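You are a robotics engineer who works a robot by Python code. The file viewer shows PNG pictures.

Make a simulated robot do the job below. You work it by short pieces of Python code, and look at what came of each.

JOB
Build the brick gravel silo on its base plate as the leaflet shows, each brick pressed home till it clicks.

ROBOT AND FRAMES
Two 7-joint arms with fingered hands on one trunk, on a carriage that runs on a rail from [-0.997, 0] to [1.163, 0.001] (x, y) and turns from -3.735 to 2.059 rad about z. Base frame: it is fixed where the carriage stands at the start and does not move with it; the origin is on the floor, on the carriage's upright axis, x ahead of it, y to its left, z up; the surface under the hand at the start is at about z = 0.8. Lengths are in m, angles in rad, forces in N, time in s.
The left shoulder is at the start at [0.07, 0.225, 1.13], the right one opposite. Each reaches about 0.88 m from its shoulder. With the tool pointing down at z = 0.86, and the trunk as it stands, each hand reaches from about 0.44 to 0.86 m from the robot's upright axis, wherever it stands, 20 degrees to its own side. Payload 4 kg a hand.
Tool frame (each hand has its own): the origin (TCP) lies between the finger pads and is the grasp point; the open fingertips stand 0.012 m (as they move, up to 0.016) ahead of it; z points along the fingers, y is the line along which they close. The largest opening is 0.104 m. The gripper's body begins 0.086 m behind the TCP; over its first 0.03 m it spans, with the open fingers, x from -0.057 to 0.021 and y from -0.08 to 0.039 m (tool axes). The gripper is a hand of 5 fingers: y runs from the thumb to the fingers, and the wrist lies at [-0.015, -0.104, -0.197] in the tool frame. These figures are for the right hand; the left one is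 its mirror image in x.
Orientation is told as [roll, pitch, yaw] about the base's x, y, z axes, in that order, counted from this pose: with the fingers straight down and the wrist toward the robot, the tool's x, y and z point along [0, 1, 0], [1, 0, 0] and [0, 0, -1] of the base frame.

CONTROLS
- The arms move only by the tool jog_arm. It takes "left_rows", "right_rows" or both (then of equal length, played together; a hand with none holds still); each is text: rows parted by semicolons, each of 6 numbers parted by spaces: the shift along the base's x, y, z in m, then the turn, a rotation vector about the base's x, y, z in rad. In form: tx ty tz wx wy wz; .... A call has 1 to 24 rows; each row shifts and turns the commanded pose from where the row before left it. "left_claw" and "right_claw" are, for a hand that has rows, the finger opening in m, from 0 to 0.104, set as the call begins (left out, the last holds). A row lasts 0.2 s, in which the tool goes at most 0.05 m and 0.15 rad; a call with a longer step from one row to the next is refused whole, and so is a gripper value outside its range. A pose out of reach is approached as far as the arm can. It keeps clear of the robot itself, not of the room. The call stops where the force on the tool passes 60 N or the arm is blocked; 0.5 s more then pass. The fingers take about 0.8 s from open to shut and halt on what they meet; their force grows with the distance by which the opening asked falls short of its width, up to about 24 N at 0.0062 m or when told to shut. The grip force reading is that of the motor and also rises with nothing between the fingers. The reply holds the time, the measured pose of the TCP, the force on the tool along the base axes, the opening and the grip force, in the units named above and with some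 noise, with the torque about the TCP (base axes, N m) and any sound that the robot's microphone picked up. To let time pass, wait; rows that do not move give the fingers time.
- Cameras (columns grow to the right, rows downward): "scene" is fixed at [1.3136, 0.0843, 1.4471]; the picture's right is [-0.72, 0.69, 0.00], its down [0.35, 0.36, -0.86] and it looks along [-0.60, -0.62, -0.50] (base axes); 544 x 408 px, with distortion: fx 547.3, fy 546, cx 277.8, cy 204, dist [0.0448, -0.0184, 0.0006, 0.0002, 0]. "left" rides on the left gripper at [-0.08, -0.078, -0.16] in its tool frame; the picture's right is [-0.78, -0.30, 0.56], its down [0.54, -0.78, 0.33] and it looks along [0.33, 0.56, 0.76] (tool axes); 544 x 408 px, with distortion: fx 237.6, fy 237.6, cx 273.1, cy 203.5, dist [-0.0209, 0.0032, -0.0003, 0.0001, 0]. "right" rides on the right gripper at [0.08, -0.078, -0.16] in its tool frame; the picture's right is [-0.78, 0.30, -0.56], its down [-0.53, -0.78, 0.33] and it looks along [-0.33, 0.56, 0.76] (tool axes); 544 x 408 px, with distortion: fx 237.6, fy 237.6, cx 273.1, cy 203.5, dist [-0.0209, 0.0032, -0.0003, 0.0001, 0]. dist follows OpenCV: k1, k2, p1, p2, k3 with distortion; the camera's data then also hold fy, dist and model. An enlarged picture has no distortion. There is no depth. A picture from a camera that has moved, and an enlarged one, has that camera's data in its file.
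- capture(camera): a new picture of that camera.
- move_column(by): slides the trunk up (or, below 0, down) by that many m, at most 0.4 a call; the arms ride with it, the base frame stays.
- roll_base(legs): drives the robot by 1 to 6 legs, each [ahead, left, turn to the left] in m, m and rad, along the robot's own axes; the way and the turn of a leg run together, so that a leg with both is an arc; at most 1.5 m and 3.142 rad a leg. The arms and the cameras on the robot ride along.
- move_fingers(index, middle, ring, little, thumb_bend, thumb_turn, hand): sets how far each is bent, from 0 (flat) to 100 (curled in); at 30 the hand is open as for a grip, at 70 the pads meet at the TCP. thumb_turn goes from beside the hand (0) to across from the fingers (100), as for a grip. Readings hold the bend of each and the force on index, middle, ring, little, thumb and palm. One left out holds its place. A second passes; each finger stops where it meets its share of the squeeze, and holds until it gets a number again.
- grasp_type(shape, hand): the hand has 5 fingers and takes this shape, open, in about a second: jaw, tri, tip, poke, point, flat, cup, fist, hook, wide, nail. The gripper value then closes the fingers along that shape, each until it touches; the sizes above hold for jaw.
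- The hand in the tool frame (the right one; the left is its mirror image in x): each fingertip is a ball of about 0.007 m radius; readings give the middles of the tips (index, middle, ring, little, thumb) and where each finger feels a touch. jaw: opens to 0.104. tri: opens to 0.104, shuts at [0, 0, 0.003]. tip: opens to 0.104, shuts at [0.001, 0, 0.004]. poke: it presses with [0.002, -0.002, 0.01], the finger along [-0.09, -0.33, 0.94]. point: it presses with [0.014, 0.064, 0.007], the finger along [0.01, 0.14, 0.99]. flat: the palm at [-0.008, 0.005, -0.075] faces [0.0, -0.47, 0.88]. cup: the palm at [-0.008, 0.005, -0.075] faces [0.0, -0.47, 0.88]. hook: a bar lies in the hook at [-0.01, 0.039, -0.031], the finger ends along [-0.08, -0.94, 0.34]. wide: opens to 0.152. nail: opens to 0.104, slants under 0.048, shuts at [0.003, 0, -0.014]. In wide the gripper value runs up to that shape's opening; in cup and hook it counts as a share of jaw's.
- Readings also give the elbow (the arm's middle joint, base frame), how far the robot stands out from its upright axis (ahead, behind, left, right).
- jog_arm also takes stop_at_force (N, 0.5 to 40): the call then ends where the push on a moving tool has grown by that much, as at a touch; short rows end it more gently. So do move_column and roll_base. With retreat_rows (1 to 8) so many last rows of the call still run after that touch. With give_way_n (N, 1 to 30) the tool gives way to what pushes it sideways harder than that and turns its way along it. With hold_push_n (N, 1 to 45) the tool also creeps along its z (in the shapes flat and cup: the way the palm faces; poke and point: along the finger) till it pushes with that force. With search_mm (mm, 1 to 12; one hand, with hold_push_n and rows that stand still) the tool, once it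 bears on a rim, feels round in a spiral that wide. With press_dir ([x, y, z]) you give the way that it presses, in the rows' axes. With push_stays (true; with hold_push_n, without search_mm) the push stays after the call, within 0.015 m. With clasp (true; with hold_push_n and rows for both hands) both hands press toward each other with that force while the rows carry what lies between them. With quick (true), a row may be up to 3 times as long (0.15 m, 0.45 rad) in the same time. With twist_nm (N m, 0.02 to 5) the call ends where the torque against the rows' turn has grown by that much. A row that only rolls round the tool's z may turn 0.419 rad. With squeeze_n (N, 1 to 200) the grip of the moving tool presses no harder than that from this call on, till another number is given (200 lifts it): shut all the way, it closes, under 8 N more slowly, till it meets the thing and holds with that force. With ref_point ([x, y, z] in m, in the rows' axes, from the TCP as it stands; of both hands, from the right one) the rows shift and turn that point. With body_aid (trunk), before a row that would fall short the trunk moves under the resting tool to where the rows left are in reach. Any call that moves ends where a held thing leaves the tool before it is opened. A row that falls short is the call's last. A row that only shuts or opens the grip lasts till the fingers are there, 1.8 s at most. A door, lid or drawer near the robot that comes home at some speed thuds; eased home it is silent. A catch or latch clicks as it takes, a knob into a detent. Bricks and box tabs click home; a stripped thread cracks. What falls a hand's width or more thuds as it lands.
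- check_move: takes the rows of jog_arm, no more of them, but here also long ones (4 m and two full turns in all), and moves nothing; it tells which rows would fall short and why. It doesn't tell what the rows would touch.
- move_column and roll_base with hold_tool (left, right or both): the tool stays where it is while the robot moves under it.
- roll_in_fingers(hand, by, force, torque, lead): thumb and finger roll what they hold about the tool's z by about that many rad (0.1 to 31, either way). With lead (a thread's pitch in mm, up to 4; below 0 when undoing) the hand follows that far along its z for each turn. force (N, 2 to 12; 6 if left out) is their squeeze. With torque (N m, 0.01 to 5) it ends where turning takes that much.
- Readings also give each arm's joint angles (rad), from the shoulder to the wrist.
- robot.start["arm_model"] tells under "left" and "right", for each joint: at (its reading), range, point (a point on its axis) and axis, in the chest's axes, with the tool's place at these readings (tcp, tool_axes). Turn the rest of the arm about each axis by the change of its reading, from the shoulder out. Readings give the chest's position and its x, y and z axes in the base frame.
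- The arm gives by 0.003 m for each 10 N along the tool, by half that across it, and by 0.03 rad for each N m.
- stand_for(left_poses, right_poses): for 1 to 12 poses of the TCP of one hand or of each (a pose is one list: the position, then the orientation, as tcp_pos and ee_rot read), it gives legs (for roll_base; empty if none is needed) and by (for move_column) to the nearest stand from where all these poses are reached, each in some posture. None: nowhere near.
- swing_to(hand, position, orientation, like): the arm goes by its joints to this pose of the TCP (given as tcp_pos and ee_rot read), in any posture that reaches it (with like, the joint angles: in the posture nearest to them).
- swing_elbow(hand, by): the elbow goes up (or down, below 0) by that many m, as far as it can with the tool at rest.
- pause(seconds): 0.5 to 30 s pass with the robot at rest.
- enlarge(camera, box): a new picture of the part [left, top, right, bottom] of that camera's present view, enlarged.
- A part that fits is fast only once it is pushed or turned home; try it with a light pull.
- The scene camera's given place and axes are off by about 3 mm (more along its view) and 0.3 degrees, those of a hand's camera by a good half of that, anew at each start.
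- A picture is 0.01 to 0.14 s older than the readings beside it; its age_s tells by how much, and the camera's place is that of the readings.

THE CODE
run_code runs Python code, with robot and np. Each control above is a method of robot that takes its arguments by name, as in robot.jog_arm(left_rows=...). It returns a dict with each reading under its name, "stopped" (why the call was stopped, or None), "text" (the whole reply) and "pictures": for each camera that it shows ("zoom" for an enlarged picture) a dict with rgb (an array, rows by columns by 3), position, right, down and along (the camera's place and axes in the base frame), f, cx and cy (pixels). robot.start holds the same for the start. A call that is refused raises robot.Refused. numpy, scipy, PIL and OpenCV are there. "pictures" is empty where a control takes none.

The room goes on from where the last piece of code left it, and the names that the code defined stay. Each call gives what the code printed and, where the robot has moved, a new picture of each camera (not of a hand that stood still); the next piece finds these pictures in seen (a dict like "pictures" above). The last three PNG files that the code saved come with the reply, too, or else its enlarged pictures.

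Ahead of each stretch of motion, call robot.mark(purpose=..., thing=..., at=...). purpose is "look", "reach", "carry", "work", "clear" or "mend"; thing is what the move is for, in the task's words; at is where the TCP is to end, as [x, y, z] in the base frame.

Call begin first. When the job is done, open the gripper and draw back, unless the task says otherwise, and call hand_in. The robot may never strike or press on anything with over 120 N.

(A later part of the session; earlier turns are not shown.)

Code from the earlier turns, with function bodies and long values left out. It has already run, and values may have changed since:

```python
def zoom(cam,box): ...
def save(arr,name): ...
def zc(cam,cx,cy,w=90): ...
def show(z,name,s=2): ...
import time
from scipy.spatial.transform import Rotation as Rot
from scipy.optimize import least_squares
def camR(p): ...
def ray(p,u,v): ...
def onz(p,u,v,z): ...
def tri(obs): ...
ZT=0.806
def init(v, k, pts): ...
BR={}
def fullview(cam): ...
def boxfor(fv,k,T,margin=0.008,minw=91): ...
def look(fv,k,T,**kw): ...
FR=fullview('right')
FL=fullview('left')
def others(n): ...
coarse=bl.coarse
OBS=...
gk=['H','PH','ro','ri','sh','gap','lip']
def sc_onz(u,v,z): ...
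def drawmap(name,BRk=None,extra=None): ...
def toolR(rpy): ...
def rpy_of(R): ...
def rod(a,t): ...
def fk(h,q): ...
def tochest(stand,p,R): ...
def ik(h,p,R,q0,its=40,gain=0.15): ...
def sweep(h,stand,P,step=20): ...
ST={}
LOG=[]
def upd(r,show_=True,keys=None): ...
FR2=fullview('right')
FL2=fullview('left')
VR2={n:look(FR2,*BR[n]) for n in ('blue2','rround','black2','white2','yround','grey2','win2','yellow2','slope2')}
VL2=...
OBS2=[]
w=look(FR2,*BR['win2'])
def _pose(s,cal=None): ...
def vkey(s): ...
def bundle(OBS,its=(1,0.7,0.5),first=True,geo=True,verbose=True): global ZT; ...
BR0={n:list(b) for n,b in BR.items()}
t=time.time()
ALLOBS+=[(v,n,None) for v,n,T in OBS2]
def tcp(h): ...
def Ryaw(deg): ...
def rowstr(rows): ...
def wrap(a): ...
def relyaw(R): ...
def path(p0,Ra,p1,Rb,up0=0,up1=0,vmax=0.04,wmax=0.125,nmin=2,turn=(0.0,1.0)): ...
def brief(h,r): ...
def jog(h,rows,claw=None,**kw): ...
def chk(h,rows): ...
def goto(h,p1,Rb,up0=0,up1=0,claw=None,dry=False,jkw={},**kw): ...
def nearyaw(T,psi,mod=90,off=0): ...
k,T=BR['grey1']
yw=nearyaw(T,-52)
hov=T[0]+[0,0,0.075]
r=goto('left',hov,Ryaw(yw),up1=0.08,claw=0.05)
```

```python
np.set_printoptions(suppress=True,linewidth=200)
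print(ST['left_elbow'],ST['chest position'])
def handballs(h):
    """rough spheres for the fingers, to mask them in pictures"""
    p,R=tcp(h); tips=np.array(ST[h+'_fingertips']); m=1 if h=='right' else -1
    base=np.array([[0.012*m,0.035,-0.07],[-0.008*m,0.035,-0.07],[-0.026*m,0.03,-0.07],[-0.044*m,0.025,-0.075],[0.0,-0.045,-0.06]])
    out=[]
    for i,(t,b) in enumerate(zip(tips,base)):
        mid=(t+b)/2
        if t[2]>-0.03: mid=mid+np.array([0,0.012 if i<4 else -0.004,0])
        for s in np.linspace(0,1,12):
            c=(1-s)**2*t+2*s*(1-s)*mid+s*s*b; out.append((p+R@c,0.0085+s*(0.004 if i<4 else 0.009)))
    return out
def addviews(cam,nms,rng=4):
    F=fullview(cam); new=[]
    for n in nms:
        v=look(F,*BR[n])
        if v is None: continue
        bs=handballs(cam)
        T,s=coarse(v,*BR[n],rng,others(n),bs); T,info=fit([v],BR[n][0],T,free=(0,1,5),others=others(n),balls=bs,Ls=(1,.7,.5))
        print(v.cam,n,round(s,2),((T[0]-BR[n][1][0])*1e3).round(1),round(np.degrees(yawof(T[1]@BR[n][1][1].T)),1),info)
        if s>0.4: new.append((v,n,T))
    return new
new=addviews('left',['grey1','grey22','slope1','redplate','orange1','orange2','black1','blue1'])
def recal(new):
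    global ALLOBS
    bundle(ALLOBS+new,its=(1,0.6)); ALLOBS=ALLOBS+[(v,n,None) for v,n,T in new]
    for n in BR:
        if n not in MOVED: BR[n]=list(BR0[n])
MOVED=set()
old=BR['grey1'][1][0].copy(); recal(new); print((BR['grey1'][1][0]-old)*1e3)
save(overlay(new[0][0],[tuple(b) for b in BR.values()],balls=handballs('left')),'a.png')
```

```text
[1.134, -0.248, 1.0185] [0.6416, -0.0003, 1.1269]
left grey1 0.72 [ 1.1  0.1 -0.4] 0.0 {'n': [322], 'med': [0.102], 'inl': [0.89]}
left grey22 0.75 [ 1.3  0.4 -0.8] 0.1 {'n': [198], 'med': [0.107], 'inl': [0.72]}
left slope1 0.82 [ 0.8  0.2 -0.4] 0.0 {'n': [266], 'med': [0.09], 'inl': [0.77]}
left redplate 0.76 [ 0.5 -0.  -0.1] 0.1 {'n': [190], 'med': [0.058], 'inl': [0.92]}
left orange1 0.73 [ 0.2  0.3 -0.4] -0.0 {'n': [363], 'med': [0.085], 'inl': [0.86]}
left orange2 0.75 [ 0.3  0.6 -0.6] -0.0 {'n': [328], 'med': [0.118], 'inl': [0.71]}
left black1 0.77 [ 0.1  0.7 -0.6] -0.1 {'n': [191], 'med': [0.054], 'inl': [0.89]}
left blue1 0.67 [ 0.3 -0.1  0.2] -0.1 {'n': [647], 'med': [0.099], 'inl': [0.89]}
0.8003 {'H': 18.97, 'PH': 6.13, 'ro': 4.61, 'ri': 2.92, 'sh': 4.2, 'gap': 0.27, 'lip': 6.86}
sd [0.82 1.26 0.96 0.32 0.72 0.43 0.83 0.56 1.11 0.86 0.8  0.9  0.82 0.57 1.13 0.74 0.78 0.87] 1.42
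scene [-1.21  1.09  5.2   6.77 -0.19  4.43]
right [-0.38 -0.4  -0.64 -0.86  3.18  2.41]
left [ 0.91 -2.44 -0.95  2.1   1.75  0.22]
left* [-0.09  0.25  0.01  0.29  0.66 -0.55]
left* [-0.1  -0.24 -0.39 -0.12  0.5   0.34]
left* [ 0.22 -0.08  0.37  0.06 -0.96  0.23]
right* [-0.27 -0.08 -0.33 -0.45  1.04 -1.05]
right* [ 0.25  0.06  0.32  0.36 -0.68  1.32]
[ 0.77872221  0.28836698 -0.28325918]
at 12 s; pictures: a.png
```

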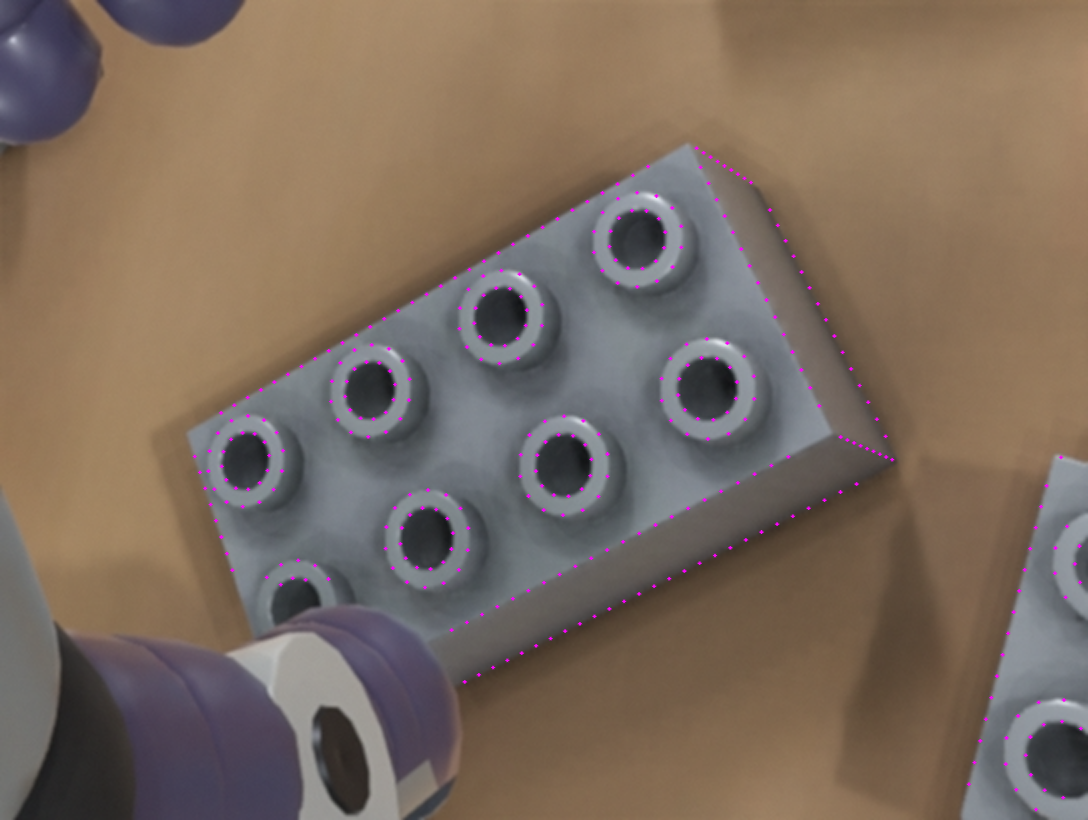

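```python
k,T=BR['grey1']; yw=nearyaw(T,-52)
g=T[0]+[0,0,0.018]
robot.mark(purpose='reach',thing='grey 2x4 brick',at=g.round(3).tolist())
r=goto('left',g,Ryaw(yw),up1=0.03,vmax=0.02); print((tcp('left')[0]-g)*1e3)
r=jog('left',[np.zeros(6)],claw=0.0); print(ST['left_fingertips'],ST['left_bend']); print(r['text'])
```

```text
[13.0] left p=[ 0.9925 -0.6126  0.8197] rpy=[  -0.11    0.06 -142.55] F=[-0.6, -0.6, 0.1] M=[-0.01, -0.02, -0.01] gap=0.0484 grip=0.2 ff=[0.0, 0.0, 0.0, 0.0, 0.0, 0.0] stop=None left joints allow a turn about the tool's z of: [1.222, -3.84]
[-0.02384576 -0.68627631  1.40918446]
[14.8] left p=[ 0.9924 -0.6126  0.8196] rpy=[  -0.17    0.06 -142.55] F=[0.2, -0.6, -0.1] M=[0.0, 0.01, 0.0] gap=0.0247 grip=24.6 ff=[11.4, 11.1, 0.0, 0.0, 22.5, 0.0] stop=None left joints allow a turn about the tool's z of: [1.222, -3.84]
[[-0.0094, 0.0196, 0.004], [0.0073, 0.02, 0.0039], [0.0249, -0.0073, -0.0606], [0.036, -0.0078, -0.066], [0.0005, -0.0201, 0.0031]] [60.0, 60.0, 99.0, 99.0, 59.0, 100.0]
clock: 14.8
left_tcp_pos: [0.9924, -0.6126, 0.8196]
left_ee_rot: [-0.003, 0.001, -2.488]
left_wrist_force: [0.2, -0.6, -0.1]
left_mean force: [0.23, -0.03, 0.03]
left_moment: [0.0, 0.01, 0.0]
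left_finger_gap: 0.0247
left_grasp_force: 24.6
left_shape: tri
left_bend: [60.0, 60.0, 99.0, 99.0, 59.0, 100.0]
left_finger forces: [11.4, 11.1, 0.0, 0.0, 22.5, 0.0]
left_fingertips: [[-0.0094, 0.0196, 0.004], [0.0073, 0.02, 0.0039], [0.0249, -0.0073, -0.0606], [0.036, -0.0078, -0.066], [0.0005, -0.0201, 0.0031]]
left_touch: [[-0.0089, 0.0165, 0.0031], [0.0075, 0.0161, 0.0045], -, -, [-0.0005, -0.0162, 0.0031]]
left_joint angles: [0.892, 0.902, -0.796, 1.286, 1.574, -1.173, -0.798]
left_elbow: [1.1268, -0.245, 1.0022]
right_tcp_pos: [0.1835, -0.3558, 1.0178]
right_ee_rot: [0.001, 0.0, -1.557]
right_wrist_force: [0.3, 0.4, -0.5]
right_mean force: [-0.07, 0.01, -0.02]
right_moment: [-0.01, -0.01, 0.01]
right_finger_gap: 0.1036
right_grasp_force: 0.2
right_shape: jaw
right_bend: [30.0, 30.0, 30.0, 30.0, 30.0, 97.0]
right_finger forces: [0.0, 0.1, 0.0, 0.0, 0.0, 0.0]
right_fingertips: [[0.0062, 0.0577, 0.0032], [-0.0106, 0.0583, 0.0035], [-0.0279, 0.0591, 0.0006], [-0.0433, 0.0574, -0.0188], [-0.0001, -0.0594, 0.002]]
right_joint angles: [0.637, 2.353, -0.817, 2.257, 1.991, -0.552, 0.099]
right_elbow: [0.1661, 0.0494, 1.3213]
left joints allow a turn about the tool's z of: [1.222, -3.84]
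trunk travel left (down, up): [-0.625, 0.315]
robot x, y, heading: [0.6446, -0.0019, -1.556]
stands out: [0.682, 0.228, 0.743, 1.86]
chest position: [0.6404, 0.0003, 1.1295]
chest axes: [[0.0133, -0.9999, 0.0], [0.9999, 0.0133, 0.0], [0.0, 0.0, 1.0]]
at 15 s; pictures: scene, left
```

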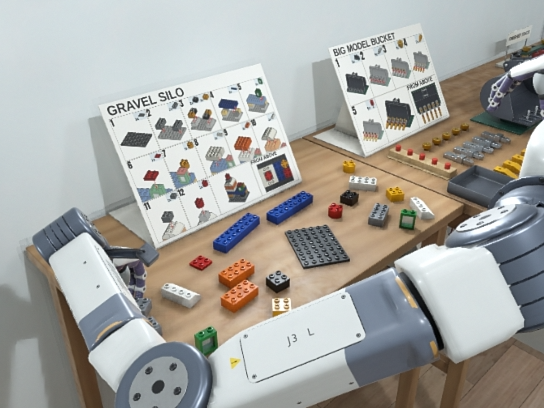

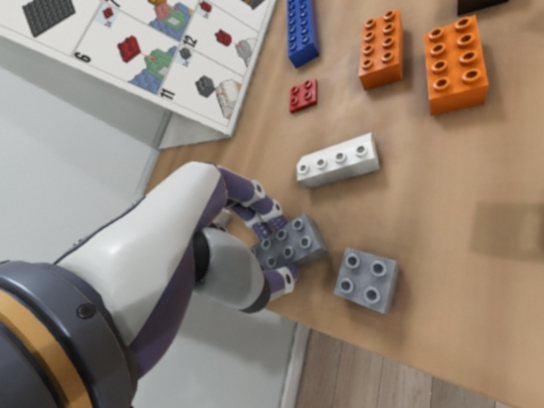

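```python
def relT(Ta,Tb): # Tb in frame Ta
    return (Ta[1].T@(Tb[0]-Ta[0]),Ta[1].T@Tb[1])
def mulT(Ta,Tb): return (Ta[0]+Ta[1]@Tb[0],Ta[1]@Tb[1])
def invT(T): return (-T[1].T@T[0],T[1].T)
def eul(R): return np.degrees(Rot.from_matrix(R).as_euler('xyz')).round(2)
def toolfromcam(v):
    """tool pose that belongs to this hand picture (same reading noise as the camera's place)"""
    m=1 if v.cam=='right' else -1
    return v.o-(v.R.T@MOUNT[v.cam][1])@MOUNT[v.cam][0], v.R.T@MOUNT[v.cam][1]
# mount: camera axes in tool frame, averaged from readings
MOUNT={}
for h,Fs,Ls_ in (('left',[FL,FL2],[0,1]),('right',[FR,FR2],[0,1])):
    Ms=[]
    for F,i in zip(Fs,Ls_):
        Rt=toolR(LOG[i][h+'_ee_rot']); Ms.append(F.R@Rt); print(h,(Rt.T@(F.o-LOG[i][h+'_tcp_pos'])).round(4),(F.R@Rt).round(4).tolist())
F=fullview('left'); print(F.o,F.R.round(4)); p,R=tcp('left'); print((R.T@(F.o-p)).round(4),(F.R@R).round(4).tolist())
k,T=BR['grey1']; v=look(F,k,T); bs=handballs('left')
T1,s=coarse(v,k,T,3,(),bs)
T1,info=fit([v],k,T1,free=range(6),balls=bs,Ls=(1,.7,.5,.4)); print(s,info,((T1[0]-T[0])*1e3).round(2),eul(T1[1]),eul(T[1]))
save(overlay(v,[(k,T1)],balls=bs),'a.png')
```

```text
left [-0.0806 -0.0761 -0.1602] [[-0.7758, -0.2976, 0.5565], [0.5351, -0.7776, 0.3302], [0.3345, 0.5539, 0.7624]]
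left [-0.0791 -0.077  -0.1591] [[-0.775, -0.2972, 0.5577], [0.5359, -0.7767, 0.3309], [0.3349, 0.5553, 0.7612]]
right [ 0.0784 -0.0777 -0.1598] [[-0.777, 0.2921, -0.5576], [-0.5326, -0.7773, 0.3349], [-0.3356, 0.5572, 0.7595]]
right [ 0.0803 -0.0763 -0.1596] [[-0.7759, 0.2938, -0.5583], [-0.5334, -0.778, 0.3319], [-0.3369, 0.5553, 0.7603]]
[ 1.0064 -0.5022  0.9794] [[-0.2387  0.7973 -0.5543]
 [ 0.9418  0.0509 -0.3323]
 [-0.2368 -0.6014 -0.7631]]
[-0.0796 -0.0784 -0.1595] [[-0.7765, -0.2948, 0.5569], [0.5332, -0.7783, 0.3315], [0.3358, 0.5544, 0.7615]]
0.6025316441469071 {'n': [259], 'med': [0.038], 'inl': [0.89]} [0.14 1.33 0.1 ] [ -0.75  -0.24 127.44] [  0.     0.   127.83]
at 15 s; pictures: a.png
```

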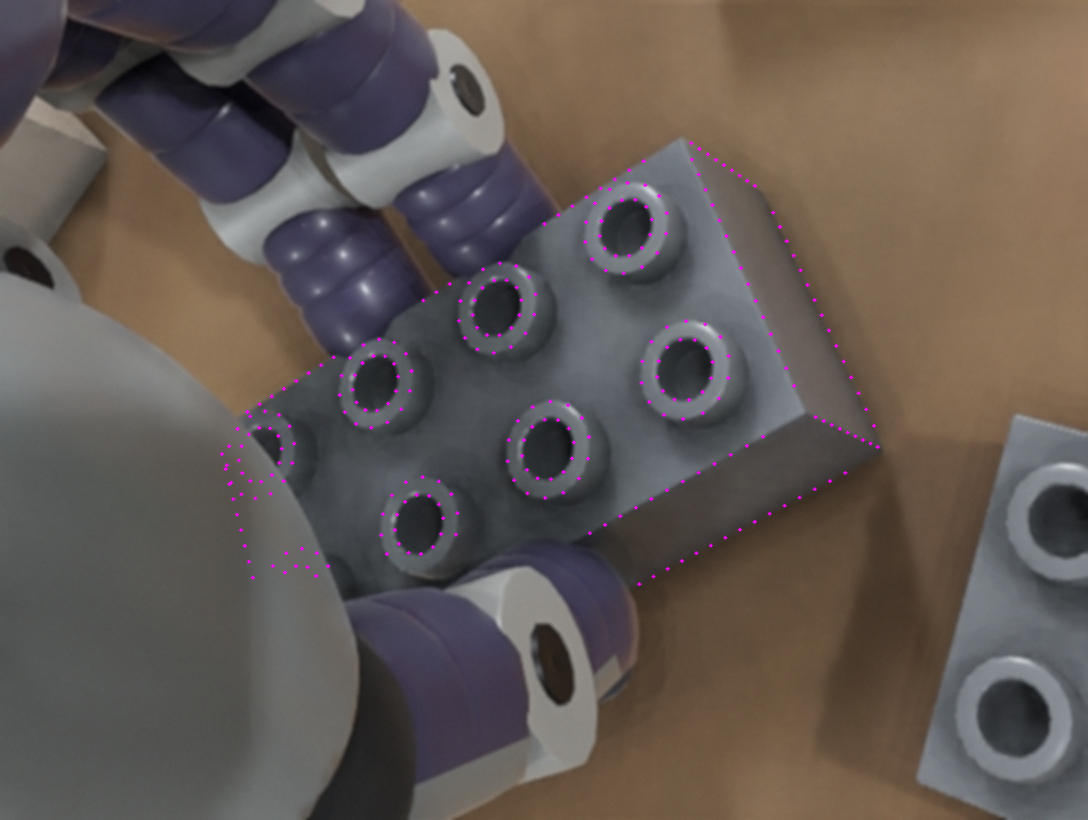

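```python
HH,PH=0.0192,0.0064
def tg(x,y,lv,yaw=0,dz=0): return pose(x*1e-3,y*1e-3,PH+lv*HH+dz,np.radians(yaw))
TG={'grey1':tg(-48,0,0,90),'grey2':tg(48,0,0,90),
    'yellow1':tg(-48,-16,1),'black2':tg(-48,16,1),'black1':tg(48,-16,1),'yellow2':tg(48,16,1),
    'blue2':tg(0,16,2),'blue1':tg(0,-16,2),'win1':tg(48,-24,3),'win2':tg(48,-8,3),'redplate':tg(48,-16,5),'yround':tg(48,16,3),
    'white1':tg(-32,-16,3),'white2':tg(-32,16,3),'orange1':tg(-48,0,4,90),'orange2':tg(-16,0,4,90),
    'slope2':tg(-48,0,5,-90),'slope1':tg(-16,0,5,90),'grey22':tg(-32,0,6),'rround':tg(-32,0,7)}
TM=(BR['plate'][1][0].copy(),BR['plate'][1][1]@Rz(np.pi))
PLACED={'plate':pose(0,0,0,0)}
SYM={'b24':180,'b28':180,'win':180,'b22':90,'p22':90,'round':90,'slope':360}
def asm(TM_=None): return [(BR[n][0],mulT(TM_ or TM,T)) for n,T in PLACED.items()]
def fitgroup(views,TM0,free,oth=(),balls=(),Ls=(1.5,1,.7,.5),prior=None,only=None):
    T=TM0; nms=[n for n in PLACED if only is None or n in only]
    for L in Ls:
        ms=[]
        for n in nms:
            o=[(BR[j][0],mulT(T,PLACED[j])) for j in PLACED if j!=n]+list(oth)
            for v in views:
                m=match(v,BR[n][0],mulT(T,PLACED[n]),L,o,balls)
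                if m: ms.append((v,n,m,samples(BR[n][0])[0]))
        def f(x):
            T2=apply(T,x,free); r=[resid(v,P,mulT(T2,PLACED[n]),m)*m['w']/max(0.5,L/m['mpp']/3) for v,n,m,P in ms]
            if prior is not None:
                e=np.r_[(T2[0]-TM0[0])*1e3,Rot.from_matrix(T2[1]@TM0[1].T).as_rotvec()*1e2]; r.append((e/np.array(prior))[list(free)])
            return np.concatenate(r)
        T=apply(T,least_squares(f,np.zeros(len(free)),loss='cauchy').x,free)
    rr=np.concatenate([resid(v,P,mulT(T,PLACED[n]),m)*m['mpp'] for v,n,m,P in ms])
    return T,dict(n=len(rr),med=round(float(np.median(abs(rr))),3),inl=round(float((abs(rr)<0.2).mean()),2))
CMD={}
def goto(h,p1,Rb,up0=0,up1=0,claw=None,dry=False,jkw={},**kw):
    p0,Ra=CMD.get(h) or tcp(h); p1=np.array(p1,float); rows,Pk=path(p0,Ra,p1,Rb,up0,up1,**kw)
    if dry: print(len(rows),chk(h,rows[:24])); return Pk
    r=jog(h,rows[:24],claw,**jkw)
    if len(rows)>24 and not r['stopped']: r=jog(h,rows[24:],None,**jkw)
    CMD[h]=None if r['stopped'] else (p1,Rb)
    print('   off by mm',((tcp(h)[0]-p1)*1e3).round(1),'deg',np.degrees(Rot.from_matrix(tcp(h)[1]@Rb.T).as_rotvec()).round(2))
    return r
def target(n,Tnow,TM_=None):
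    """seat of brick n, in the turn of its symmetry nearest to Tnow"""
    Tt=mulT(TM_ or TM,TG[n]); s=np.radians(SYM[BR[n][0]]); d=wrap(yawof(Tnow[1])-yawof(Tt[1]))
    return (Tt[0],Tt[1]@Rz(s*np.round(d/s)))
HELD={}
HELD['left']=('grey1',relT(tcp('left'),T1)); MOVED.add('grey1'); print(HELD['left'][1][0]*1e3)
def placepose(h,psi):
    n,Tr=HELD[h]; Tn=mulT((np.zeros(3),Ryaw(psi-90)),Tr); Tt=target(n,Tn)
    Rb=Rz(wrap(yawof(Tt[1])-yawof(Tn[1])))@Ryaw(psi-90)
    return Tt[0]-Rb@Tr[0],Rb
p,Rb=placepose('left',-28); hov=p+[0,0,0.013]; print(p,np.degrees(rpy_of(Rb)))
Pk=goto('left',hov,Rb,up0=0.11,up1=0.07,dry=True,turn=(0.15,0.85)); print(Pk.round(3))
```

```text
[-1.38464127 -1.41572845 19.21977925]
[ 0.5986066  -0.56726866  0.82591059] [   0.            0.         -117.95043507]
14 every row is in reach
left fingertips at the last pose, as now bent (base frame): [[0.582, -0.581, 0.835], [0.597, -0.589, 0.835], [0.624, -0.573, 0.9], [0.635, -0.577, 0.905], [0.608, -0.55, 0.836]]
[[ 0.992 -0.613  0.82 ]
 [ 0.991 -0.612  0.832]
 [ 0.976 -0.611  0.855]
 [ 0.945 -0.607  0.874]
 [ 0.91  -0.603  0.885]
 [ 0.874 -0.599  0.892]
 [ 0.838 -0.595  0.895]
 [ 0.802 -0.591  0.897]
 [ 0.766 -0.586  0.896]
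 [ 0.729 -0.582  0.893]
 [ 0.693 -0.578  0.888]
 [ 0.658 -0.574  0.88 ]
 [ 0.624 -0.57   0.868]
 [ 0.603 -0.568  0.851]
 [ 0.599 -0.567  0.839]]
at 15 s; pictures: scene
```

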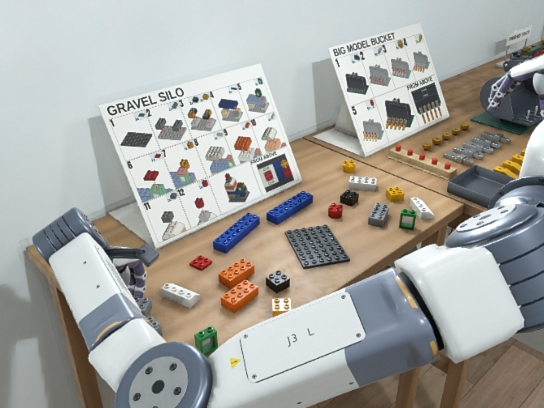

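```python
robot.mark(purpose='carry',thing='grey 2x4 brick',at=p.round(3).tolist())
r=goto('left',hov,Rb,up0=0.11,up1=0.07,turn=(0.15,0.85))
def measure(h,name='a.png',usescene=True,rng=3):
    """held brick and the build in the same hand picture; gives the move that seats the brick"""
    global LASTM
    n,Tr=HELD[h]; k=BR[n][0]; F=fullview(h); bs=handballs(h); Th=mulT(tcp(h),Tr)
    vb=look(F,k,Th)
    Tb,s=coarse(vb,k,Th,rng,(),bs); Tb,ib=fit([vb],k,Tb,free=range(6),balls=bs,Ls=(1,.7,.5,.4),prior=[1,1,1,3,3,3])
    # the build: one picture round the seat, one of the whole
    top=max(T[0][2]+dims(BR[j][0])[2] for j,T in PLACED.items())
    pts=np.array([[sx*.066,sy*.05,0] for sx in(1,-1) for sy in(1,-1)]+[[sx*.066,sy*.034,top] for sx in(1,-1) for sy in(1,-1)])@TM[1].T+TM[0]
    uv=F.proj(pts); lo=np.maximum(uv.min(0),0);hi=np.minimum(uv.max(0),[544,408]); w=min(544,max(hi[0]-lo[0],(hi[1]-lo[1])*4/3)); c=(lo+hi)/2
    x0=np.clip(c[0]-w/2,0,544-w);y0=np.clip(c[1]-w*.375,0,408-w*.75); va=View(zoom(h,[x0,y0,x0+w,y0+w*.75]),h)
    vt=look(F,k,target(n,Tb),margin=0.02)
    oth=[(k,Tb)]
    # coarse on the most visible part
    cnt={j:visible(va,BR[j][0],mulT(TM,PLACED[j]),[it for jj,it in zip(PLACED,asm()) if jj!=j]+oth,bs).sum() for j in PLACED}; j=max(cnt,key=cnt.get)
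    Tj=mulT(TM,PLACED[j]); Tc,s2=coarse(va,BR[j][0],Tj,rng,[it for jj,it in zip(PLACED,asm()) if jj!=j]+oth,bs)
    Ta,ia=fitgroup([va,vt],(TM[0]+Tc[0]-Tj[0],TM[1]),range(6),oth,bs,prior=[1,1,1,.1,.1,2])
    Tt=target(n,Tb,Ta); d=Tt[0]-Tb[0]; w=Rot.from_matrix(Tt[1]@Tb[1].T).as_rotvec()
    print(' brick',round(s,2),ib,'in hand mm',(relT(tcp(h),Tb)[0]*1e3).round(1),'eul',eul(Tb[1]))
    print(' build',round(s2,2),ia,'vs TM mm',((Ta[0]-TM[0])*1e3).round(1),'eul',eul(Ta[1]))
    print(' to seat mm',(d*1e3).round(2),'deg',np.degrees(w).round(2))
    save(overlay(vt,asm(Ta)+[(k,Tb)],balls=bs),name)
    LASTM=dict(h=h,d=d,w=w,Tb=Tb,Ta=Ta,Tt=Tt,views=(vb,va,vt))
    if usescene:
        try:
            Fs=fullview('scene'); vs=look(Fs,k,Tb,margin=0.03); bs2=bs
            Ts,s=coarse(vs,k,Tb,3,asm(),bs2); Ts,i1=fit([vs],k,Ts,free=(0,1,5),others=asm(),balls=bs2,Ls=(1,.7,.5))
            Tas,i2=fitgroup([vs],TM,(0,1,5),[(k,Ts)],bs2)
            ds=target(n,Ts,Tas)[0]-Ts[0]; o,Rc=vs.pose(); los=(Tb[0]-o)/np.linalg.norm(Tb[0]-o); e=ds-d; e-=los*(e@los)
            print(' scene',round(s,2),i1,i2,'TM shift',((Tas[0]-TM[0])*1e3).round(2),round(np.degrees(yawof(Tas[1]@TM[1].T)),2),'disagreement mm',(e*1e3).round(2))
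            save(overlay(vs,asm(Tas)+[(k,Ts)],balls=bs2),'b.png')
        except Exception as e: print('scene failed',e)
    return LASTM
M=measure('left')
```

```text
[18.1] left p=[ 0.5984 -0.567   0.8394] rpy=[   0.06    0.17 -117.74] F=[-0.5, 0.1, 0.2] M=[0.01, 0.01, -0.02] gap=0.0243 grip=23.8 ff=[11.5, 11.1, 0.1, 0.0, 22.6, 0.0] stop=None left joints allow a turn about the tool's z of: [2.269, -2.269]
   off by mm [-0.2  0.3  0.5] deg [ 0.13 -0.13  0.21]
 brick 0.68 {'n': [261], 'med': [0.031], 'inl': [0.86]} in hand mm [-0.8  0.7 18. ] eul [ -0.89   0.04 151.85]
 build 0.75 {'n': 1552, 'med': 0.058, 'inl': 0.91} vs TM mm [-1.1 -0.7  0.6] eul [ 0.07 -0.13 62.06]
 to seat mm [ -0.48   1.16 -14.26] deg [-0.62  0.45  0.21]
 scene 0.23 {'n': [78], 'med': [0.053], 'inl': [0.3]} {'n': 833, 'med': 0.073, 'inl': 0.83} TM shift [0.15 0.08 0.  ] 0.03 disagreement mm [-0.01 -0.02  0.03]
at 18 s; pictures: scene, left, a.png, b.png
```

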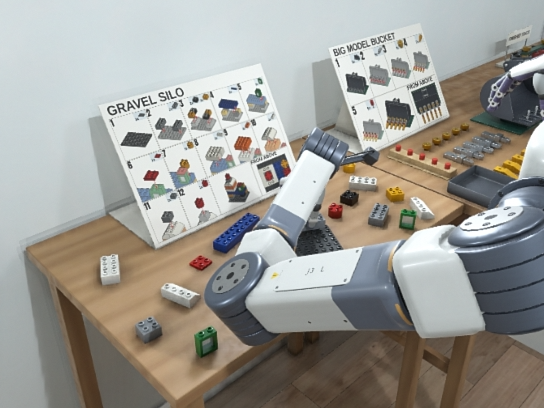

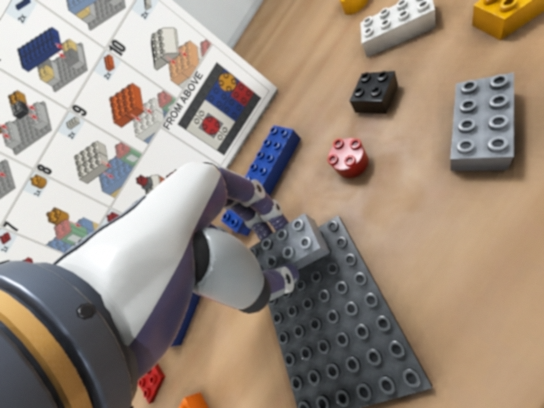

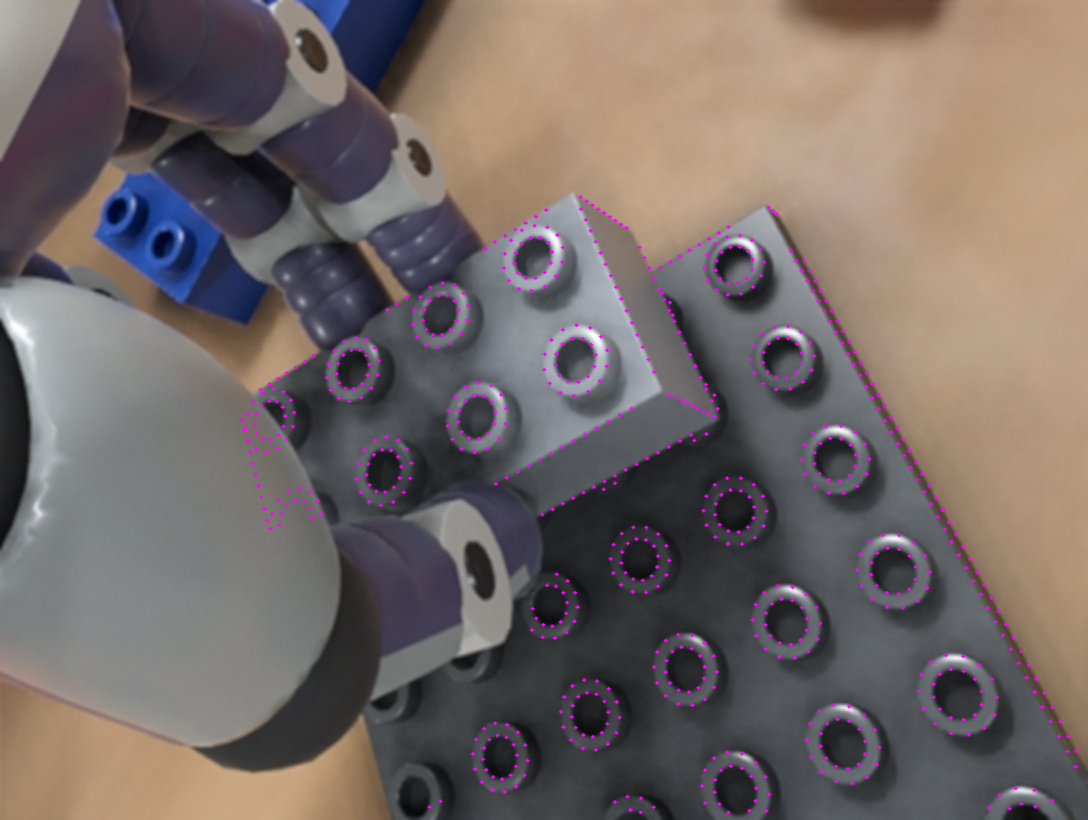

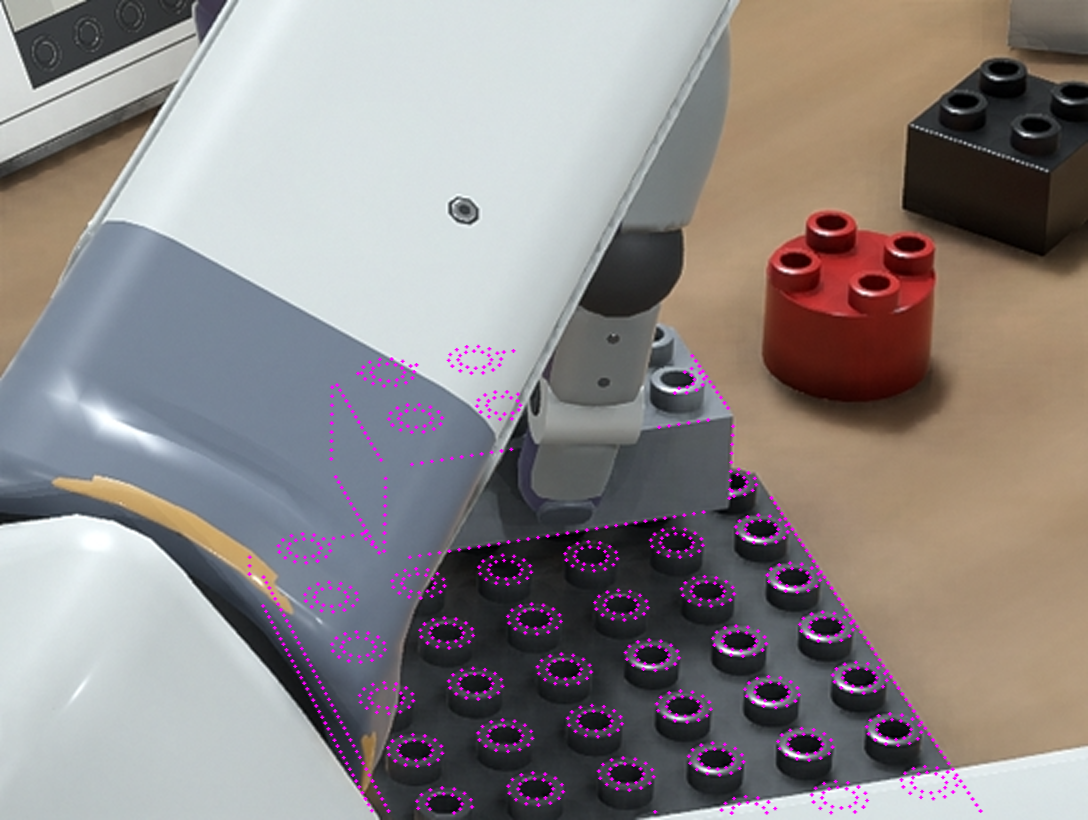

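```python
def seatrows(M,above=0.0065,below=0.001,step=0.0012,tilt=1.0):
    h=M['h']; p,R=tcp(h); w=M['w']*np.array([tilt,tilt,1]); Rw=Rot.from_rotvec(w).as_matrix()
    d=M['d']+(Rw-np.eye(3))@(p-M['Tb'][0])          # shift of the TCP
    d1=d+[0,0,above]
    rows=[np.r_[d1[0]*.7,d1[1]*.7,d1[2]*.5,w*.7],np.r_[d1[0]*.3,d1[1]*.3,d1[2]*.5,w*.3]]
    n=int(np.ceil((above+below)/step)); rows+=[np.r_[0,0,-(above+below)/n,0,0,0]]*n
    return rows,p+d
rows,pseat=seatrows(M); print(pseat)
robot.mark(purpose='work',thing='grey 2x4 brick',at=pseat.round(3).tolist())
r=jog('left',rows,stop_at_force=6); CMD['left']=None
print((tcp('left')[0]-pseat)*1e3)
HELD['left']=('grey1',relT(tcp('left'),M['Tb']) if False else HELD['left'][1])
M2=measure('left')
```

```text
[ 0.59806084 -0.56563776  0.82512937]
[20.5] left p=[ 0.5986 -0.565   0.8283] rpy=[  -0.11   -0.52 -117.97] F=[-0.6, -0.1, 1.2] M=[0.03, -0.01, -0.02] gap=0.0243 grip=23.7 ff=[11.7, 11.4, 0.0, 0.0, 23.2, 0.0] stop=stopped in row 9 (left hand): the force on the tool changed by as much as was asked; the commanded pose now lies on the row's line, as far along as the tool got left joints allow a turn about the tool's z of: [2.269, -1.222] stopped in row 9 (left hand): the force on the tool changed by as much as was asked; the commanded pose now lies on the row's line, as far along as the tool got
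[0.53915829 0.63776413 3.17063425]
 brick 0.67 {'n': [253], 'med': [0.025], 'inl': [0.84]} in hand mm [-0.6  0.6 18.3] eul [ -0.07   0.02 151.79]
 build 0.74 {'n': 1397, 'med': 0.057, 'inl': 0.92} vs TM mm [-0.2 -0.1  0.1] eul [ 0.09 -0.17 61.73]
 to seat mm [ 0.   -0.01 -3.35] deg [ 0.14  0.04 -0.06]
 scene 0.21 {'n': [67], 'med': [0.043], 'inl': [0.27]} {'n': 844, 'med': 0.063, 'inl': 0.89} TM shift [1.08 0.13 0.  ] -0.3 disagreement mm [ 0.03 -0.03  0.  ]
at 20 s; pictures: scene, left, a.png, b.png
```

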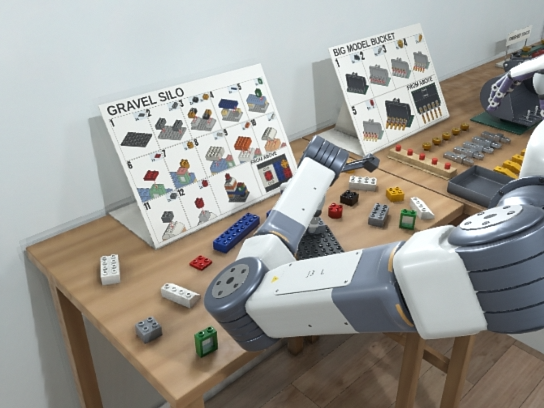

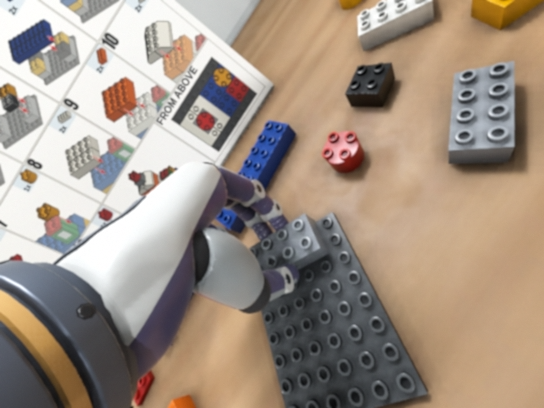

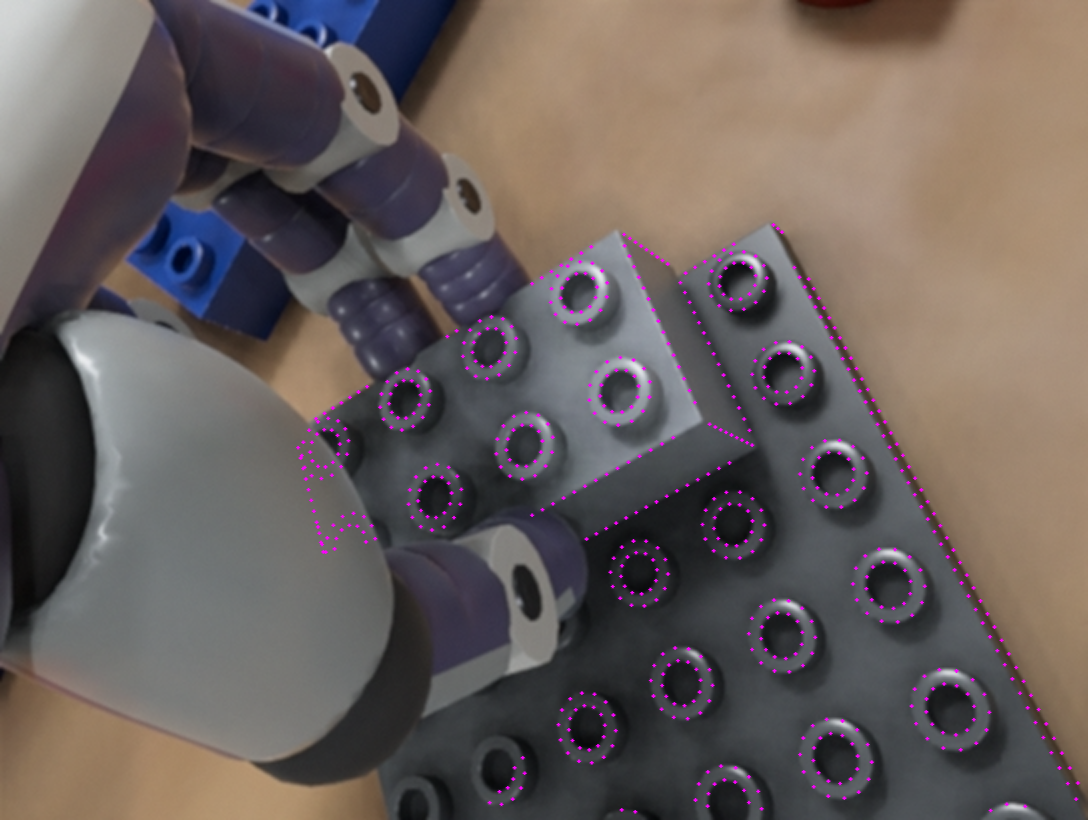

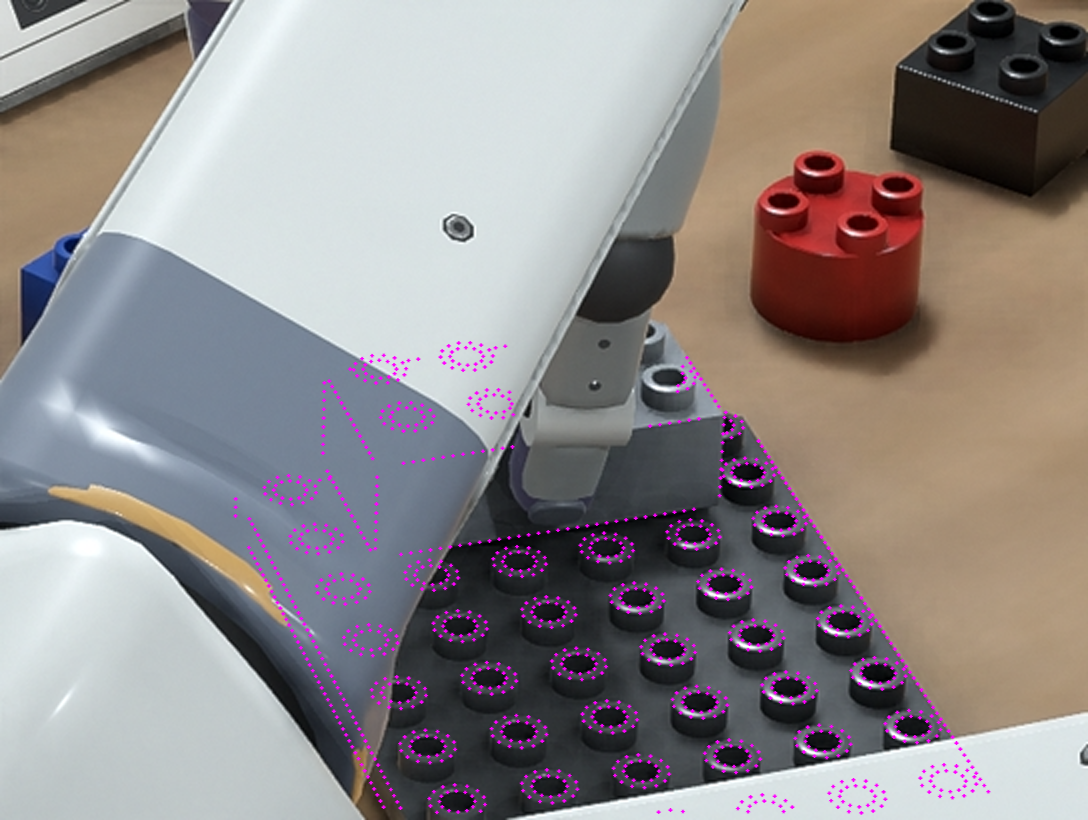

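```python
TM=(np.r_[TM[0][:2]+[0.001,0.0001],ZT],Rz(np.radians(61.8)))
r=jog('left',[np.zeros(6)]*5,hold_push_n=22); print(r['text']); print([k for k in r if not k.startswith(('left','right'))])
M2=measure('left')
```

```text
[21.9] left p=[ 0.5983 -0.5655  0.8252] rpy=[  -0.23   -1.26 -117.86] F=[3.1, 1.9, 16.7] M=[0.09, -0.03, 0.05] gap=0.0252 grip=23.8 ff=[12.2, 11.9, 0.0, 0.0, 26.7, 0.0] stop=None left joints allow a turn about the tool's z of: [2.269, -1.222]
clock: 21.9
left_tcp_pos: [0.5983, -0.5655, 0.8252]
left_ee_rot: [-0.004, -0.022, -2.057]
left_wrist_force: [3.1, 1.9, 16.7]
left_mean force: [2.4, 1.28, 14.29]
left_moment: [0.09, -0.03, 0.05]
left_finger_gap: 0.0252
left_grasp_force: 23.8
left_shape: tri
left_bend: [61.0, 61.0, 100.0, 100.0, 59.0, 100.0]
left_finger forces: [12.2, 11.9, 0.0, 0.0, 26.7, 0.0]
left_fingertips: [[-0.0092, 0.0197, 0.0033], [0.0085, 0.0184, 0.0031], [0.0253, -0.0041, -0.0659], [0.0366, -0.0046, -0.0709], [0.0008, -0.0213, 0.0025]]
left_touch: [[-0.0086, 0.015, 0.0031], [0.0084, 0.0148, 0.0031], -, -, [-0.0001, -0.0168, 0.0033]]
left_joint angles: [0.984, 0.278, -1.168, 1.665, 0.592, -1.295, 0.712]
left_elbow: [0.9456, -0.3448, 0.953]
right_tcp_pos: [0.1852, -0.354, 1.0159]
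right_ee_rot: [0.001, -0.002, -1.555]
right_wrist_force: [-0.1, 0.3, -0.1]
right_mean force: [-0.12, 0.17, -0.1]
right_moment: [0.05, 0.05, 0.03]
right_finger_gap: 0.1036
right_grasp_force: 0.1
right_shape: jaw
right_bend: [30.0, 30.0, 30.0, 30.0, 30.0, 97.0]
right_finger forces: [0.0, 0.0, 0.0, 0.0, 0.1, 0.0]
right_fingertips: [[0.0062, 0.0577, 0.0032], [-0.0106, 0.0583, 0.0035], [-0.0279, 0.0591, 0.0006], [-0.0433, 0.0574, -0.0188], [-0.0001, -0.0594, 0.002]]
right_joint angles: [0.635, 2.353, -0.817, 2.257, 1.991, -0.552, 0.099]
right_elbow: [0.1663, 0.0483, 1.3213]
left joints allow a turn about the tool's z of: [2.269, -1.222]
trunk travel left (down, up): [-0.625, 0.315]
robot x, y, heading: [0.6446, -0.0019, -1.556]
stands out: [0.624, 0.228, 0.743, 1.86]
chest position: [0.6411, 0.0028, 1.1298]
chest axes: [[0.0133, -0.9999, 0.0018], [0.9999, 0.0133, -0.0005], [0.0005, 0.0018, 1.0]]
['stopped', 'text', 'clock', 'trunk travel left (down, up)', 'robot x, y, heading', 'stands out', 'chest position', 'chest axes', 'pictures']
 brick 0.65 {'n': [249], 'med': [0.029], 'inl': [0.85]} in hand mm [-0.4 -1.6 18.3] eul [  0.66   0.21 151.71]
 build 0.73 {'n': 1371, 'med': 0.056, 'inl': 0.91} vs TM mm [-0.3  0.9 -0.1] eul [ 0.09 -0.12 61.7 ]
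 to seat mm [ 0.04  0.   -0.33] deg [ 0.83 -0.11 -0.  ]
 scene 0.16 {'n': [58], 'med': [0.098], 'inl': [0.24]} {'n': 859, 'med': 0.073, 'inl': 0.86} TM shift [0.22 0.09 0.  ] -0.06 disagreement mm [ 0.15  0.02 -0.19]
at 22 s; pictures: scene, left, a.png, b.png
```

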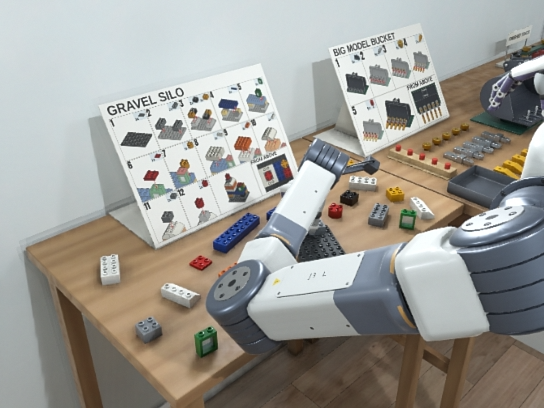

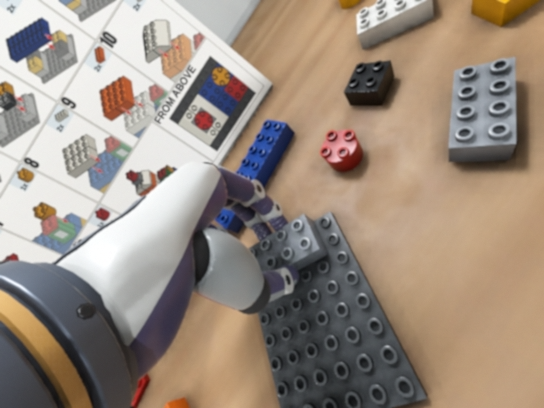

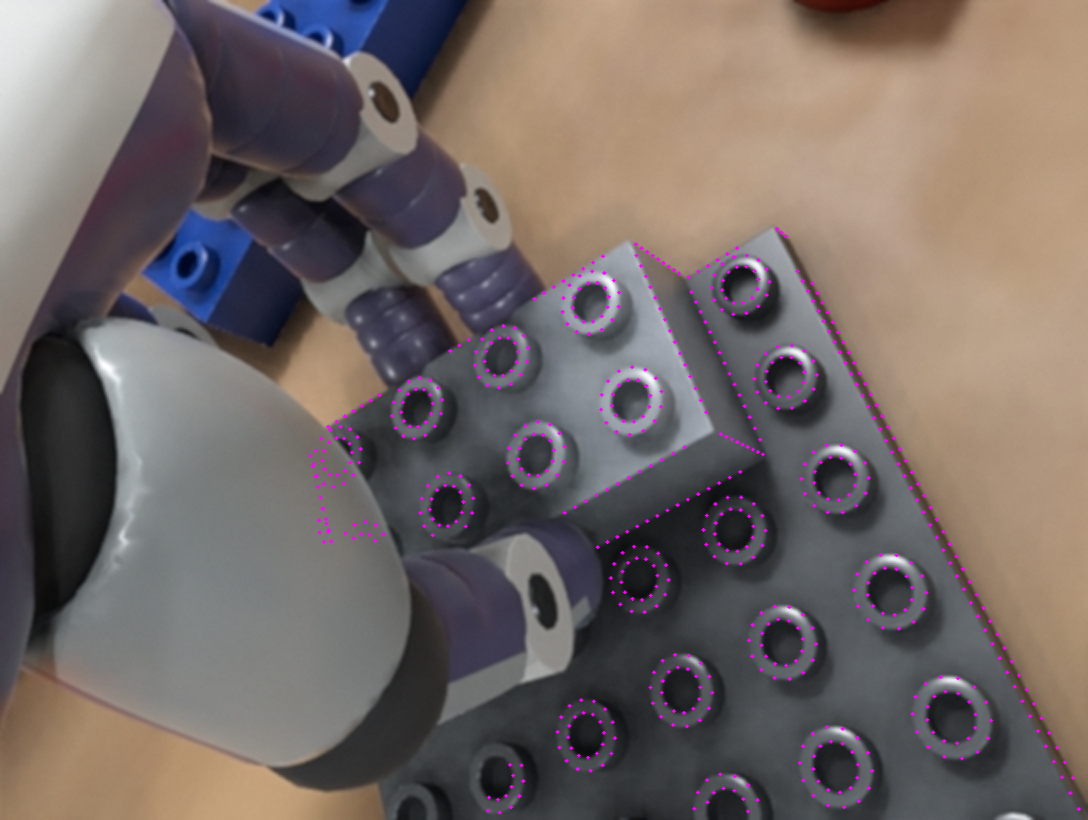

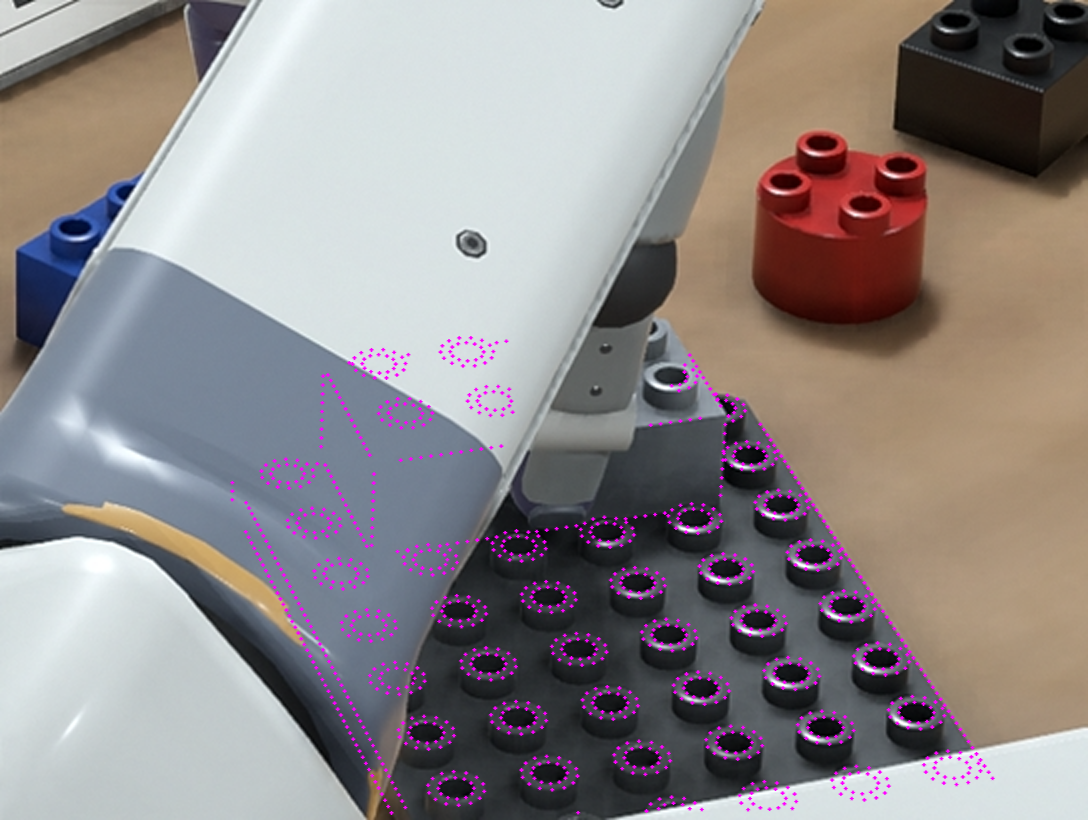

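```python
r=jog('left',[np.zeros(6)]*6,hold_push_n=28); print([k for k in r if not k.startswith(('left','right'))], ST['left_mean force'],ST['left_fingertips'])
M2=measure('left',usescene=False)
```

```text
[23.2] left p=[ 0.5973 -0.5662  0.822 ] rpy=[  -0.29   -1.6  -117.86] F=[2.3, 0.4, 27.8] M=[0.08, 0.0, 0.03] gap=0.0255 grip=24.1 ff=[12.9, 12.6, 0.0, 0.0, 28.0, 0.1] stop=None left joints allow a turn about the tool's z of: [2.269, -2.269] heard: click
['stopped', 'text', 'clock', 'trunk travel left (down, up)', 'robot x, y, heading', 'stands out', 'chest position', 'chest axes', 'heard', 'pictures'] [3.23, 2.14, 23.75] [[-0.0087, 0.0177, 0.0025], [0.0089, 0.0188, 0.002], [0.0253, -0.0041, -0.0659], [0.0366, -0.0046, -0.0709], [-0.0001, -0.0216, 0.003]]
 brick 0.56 {'n': [249], 'med': [0.029], 'inl': [0.86]} in hand mm [ 0.7 -2.6 15.9] eul [ -0.07  -0.09 151.69]
 build 0.75 {'n': 1342, 'med': 0.054, 'inl': 0.92} vs TM mm [ 0.1  0.6 -0.6] eul [ 0.12 -0.04 61.68]
 to seat mm [ 0.03 -0.01  0.06] deg [-0.01  0.05 -0.  ]
at 23 s; pictures: scene, a.png
```

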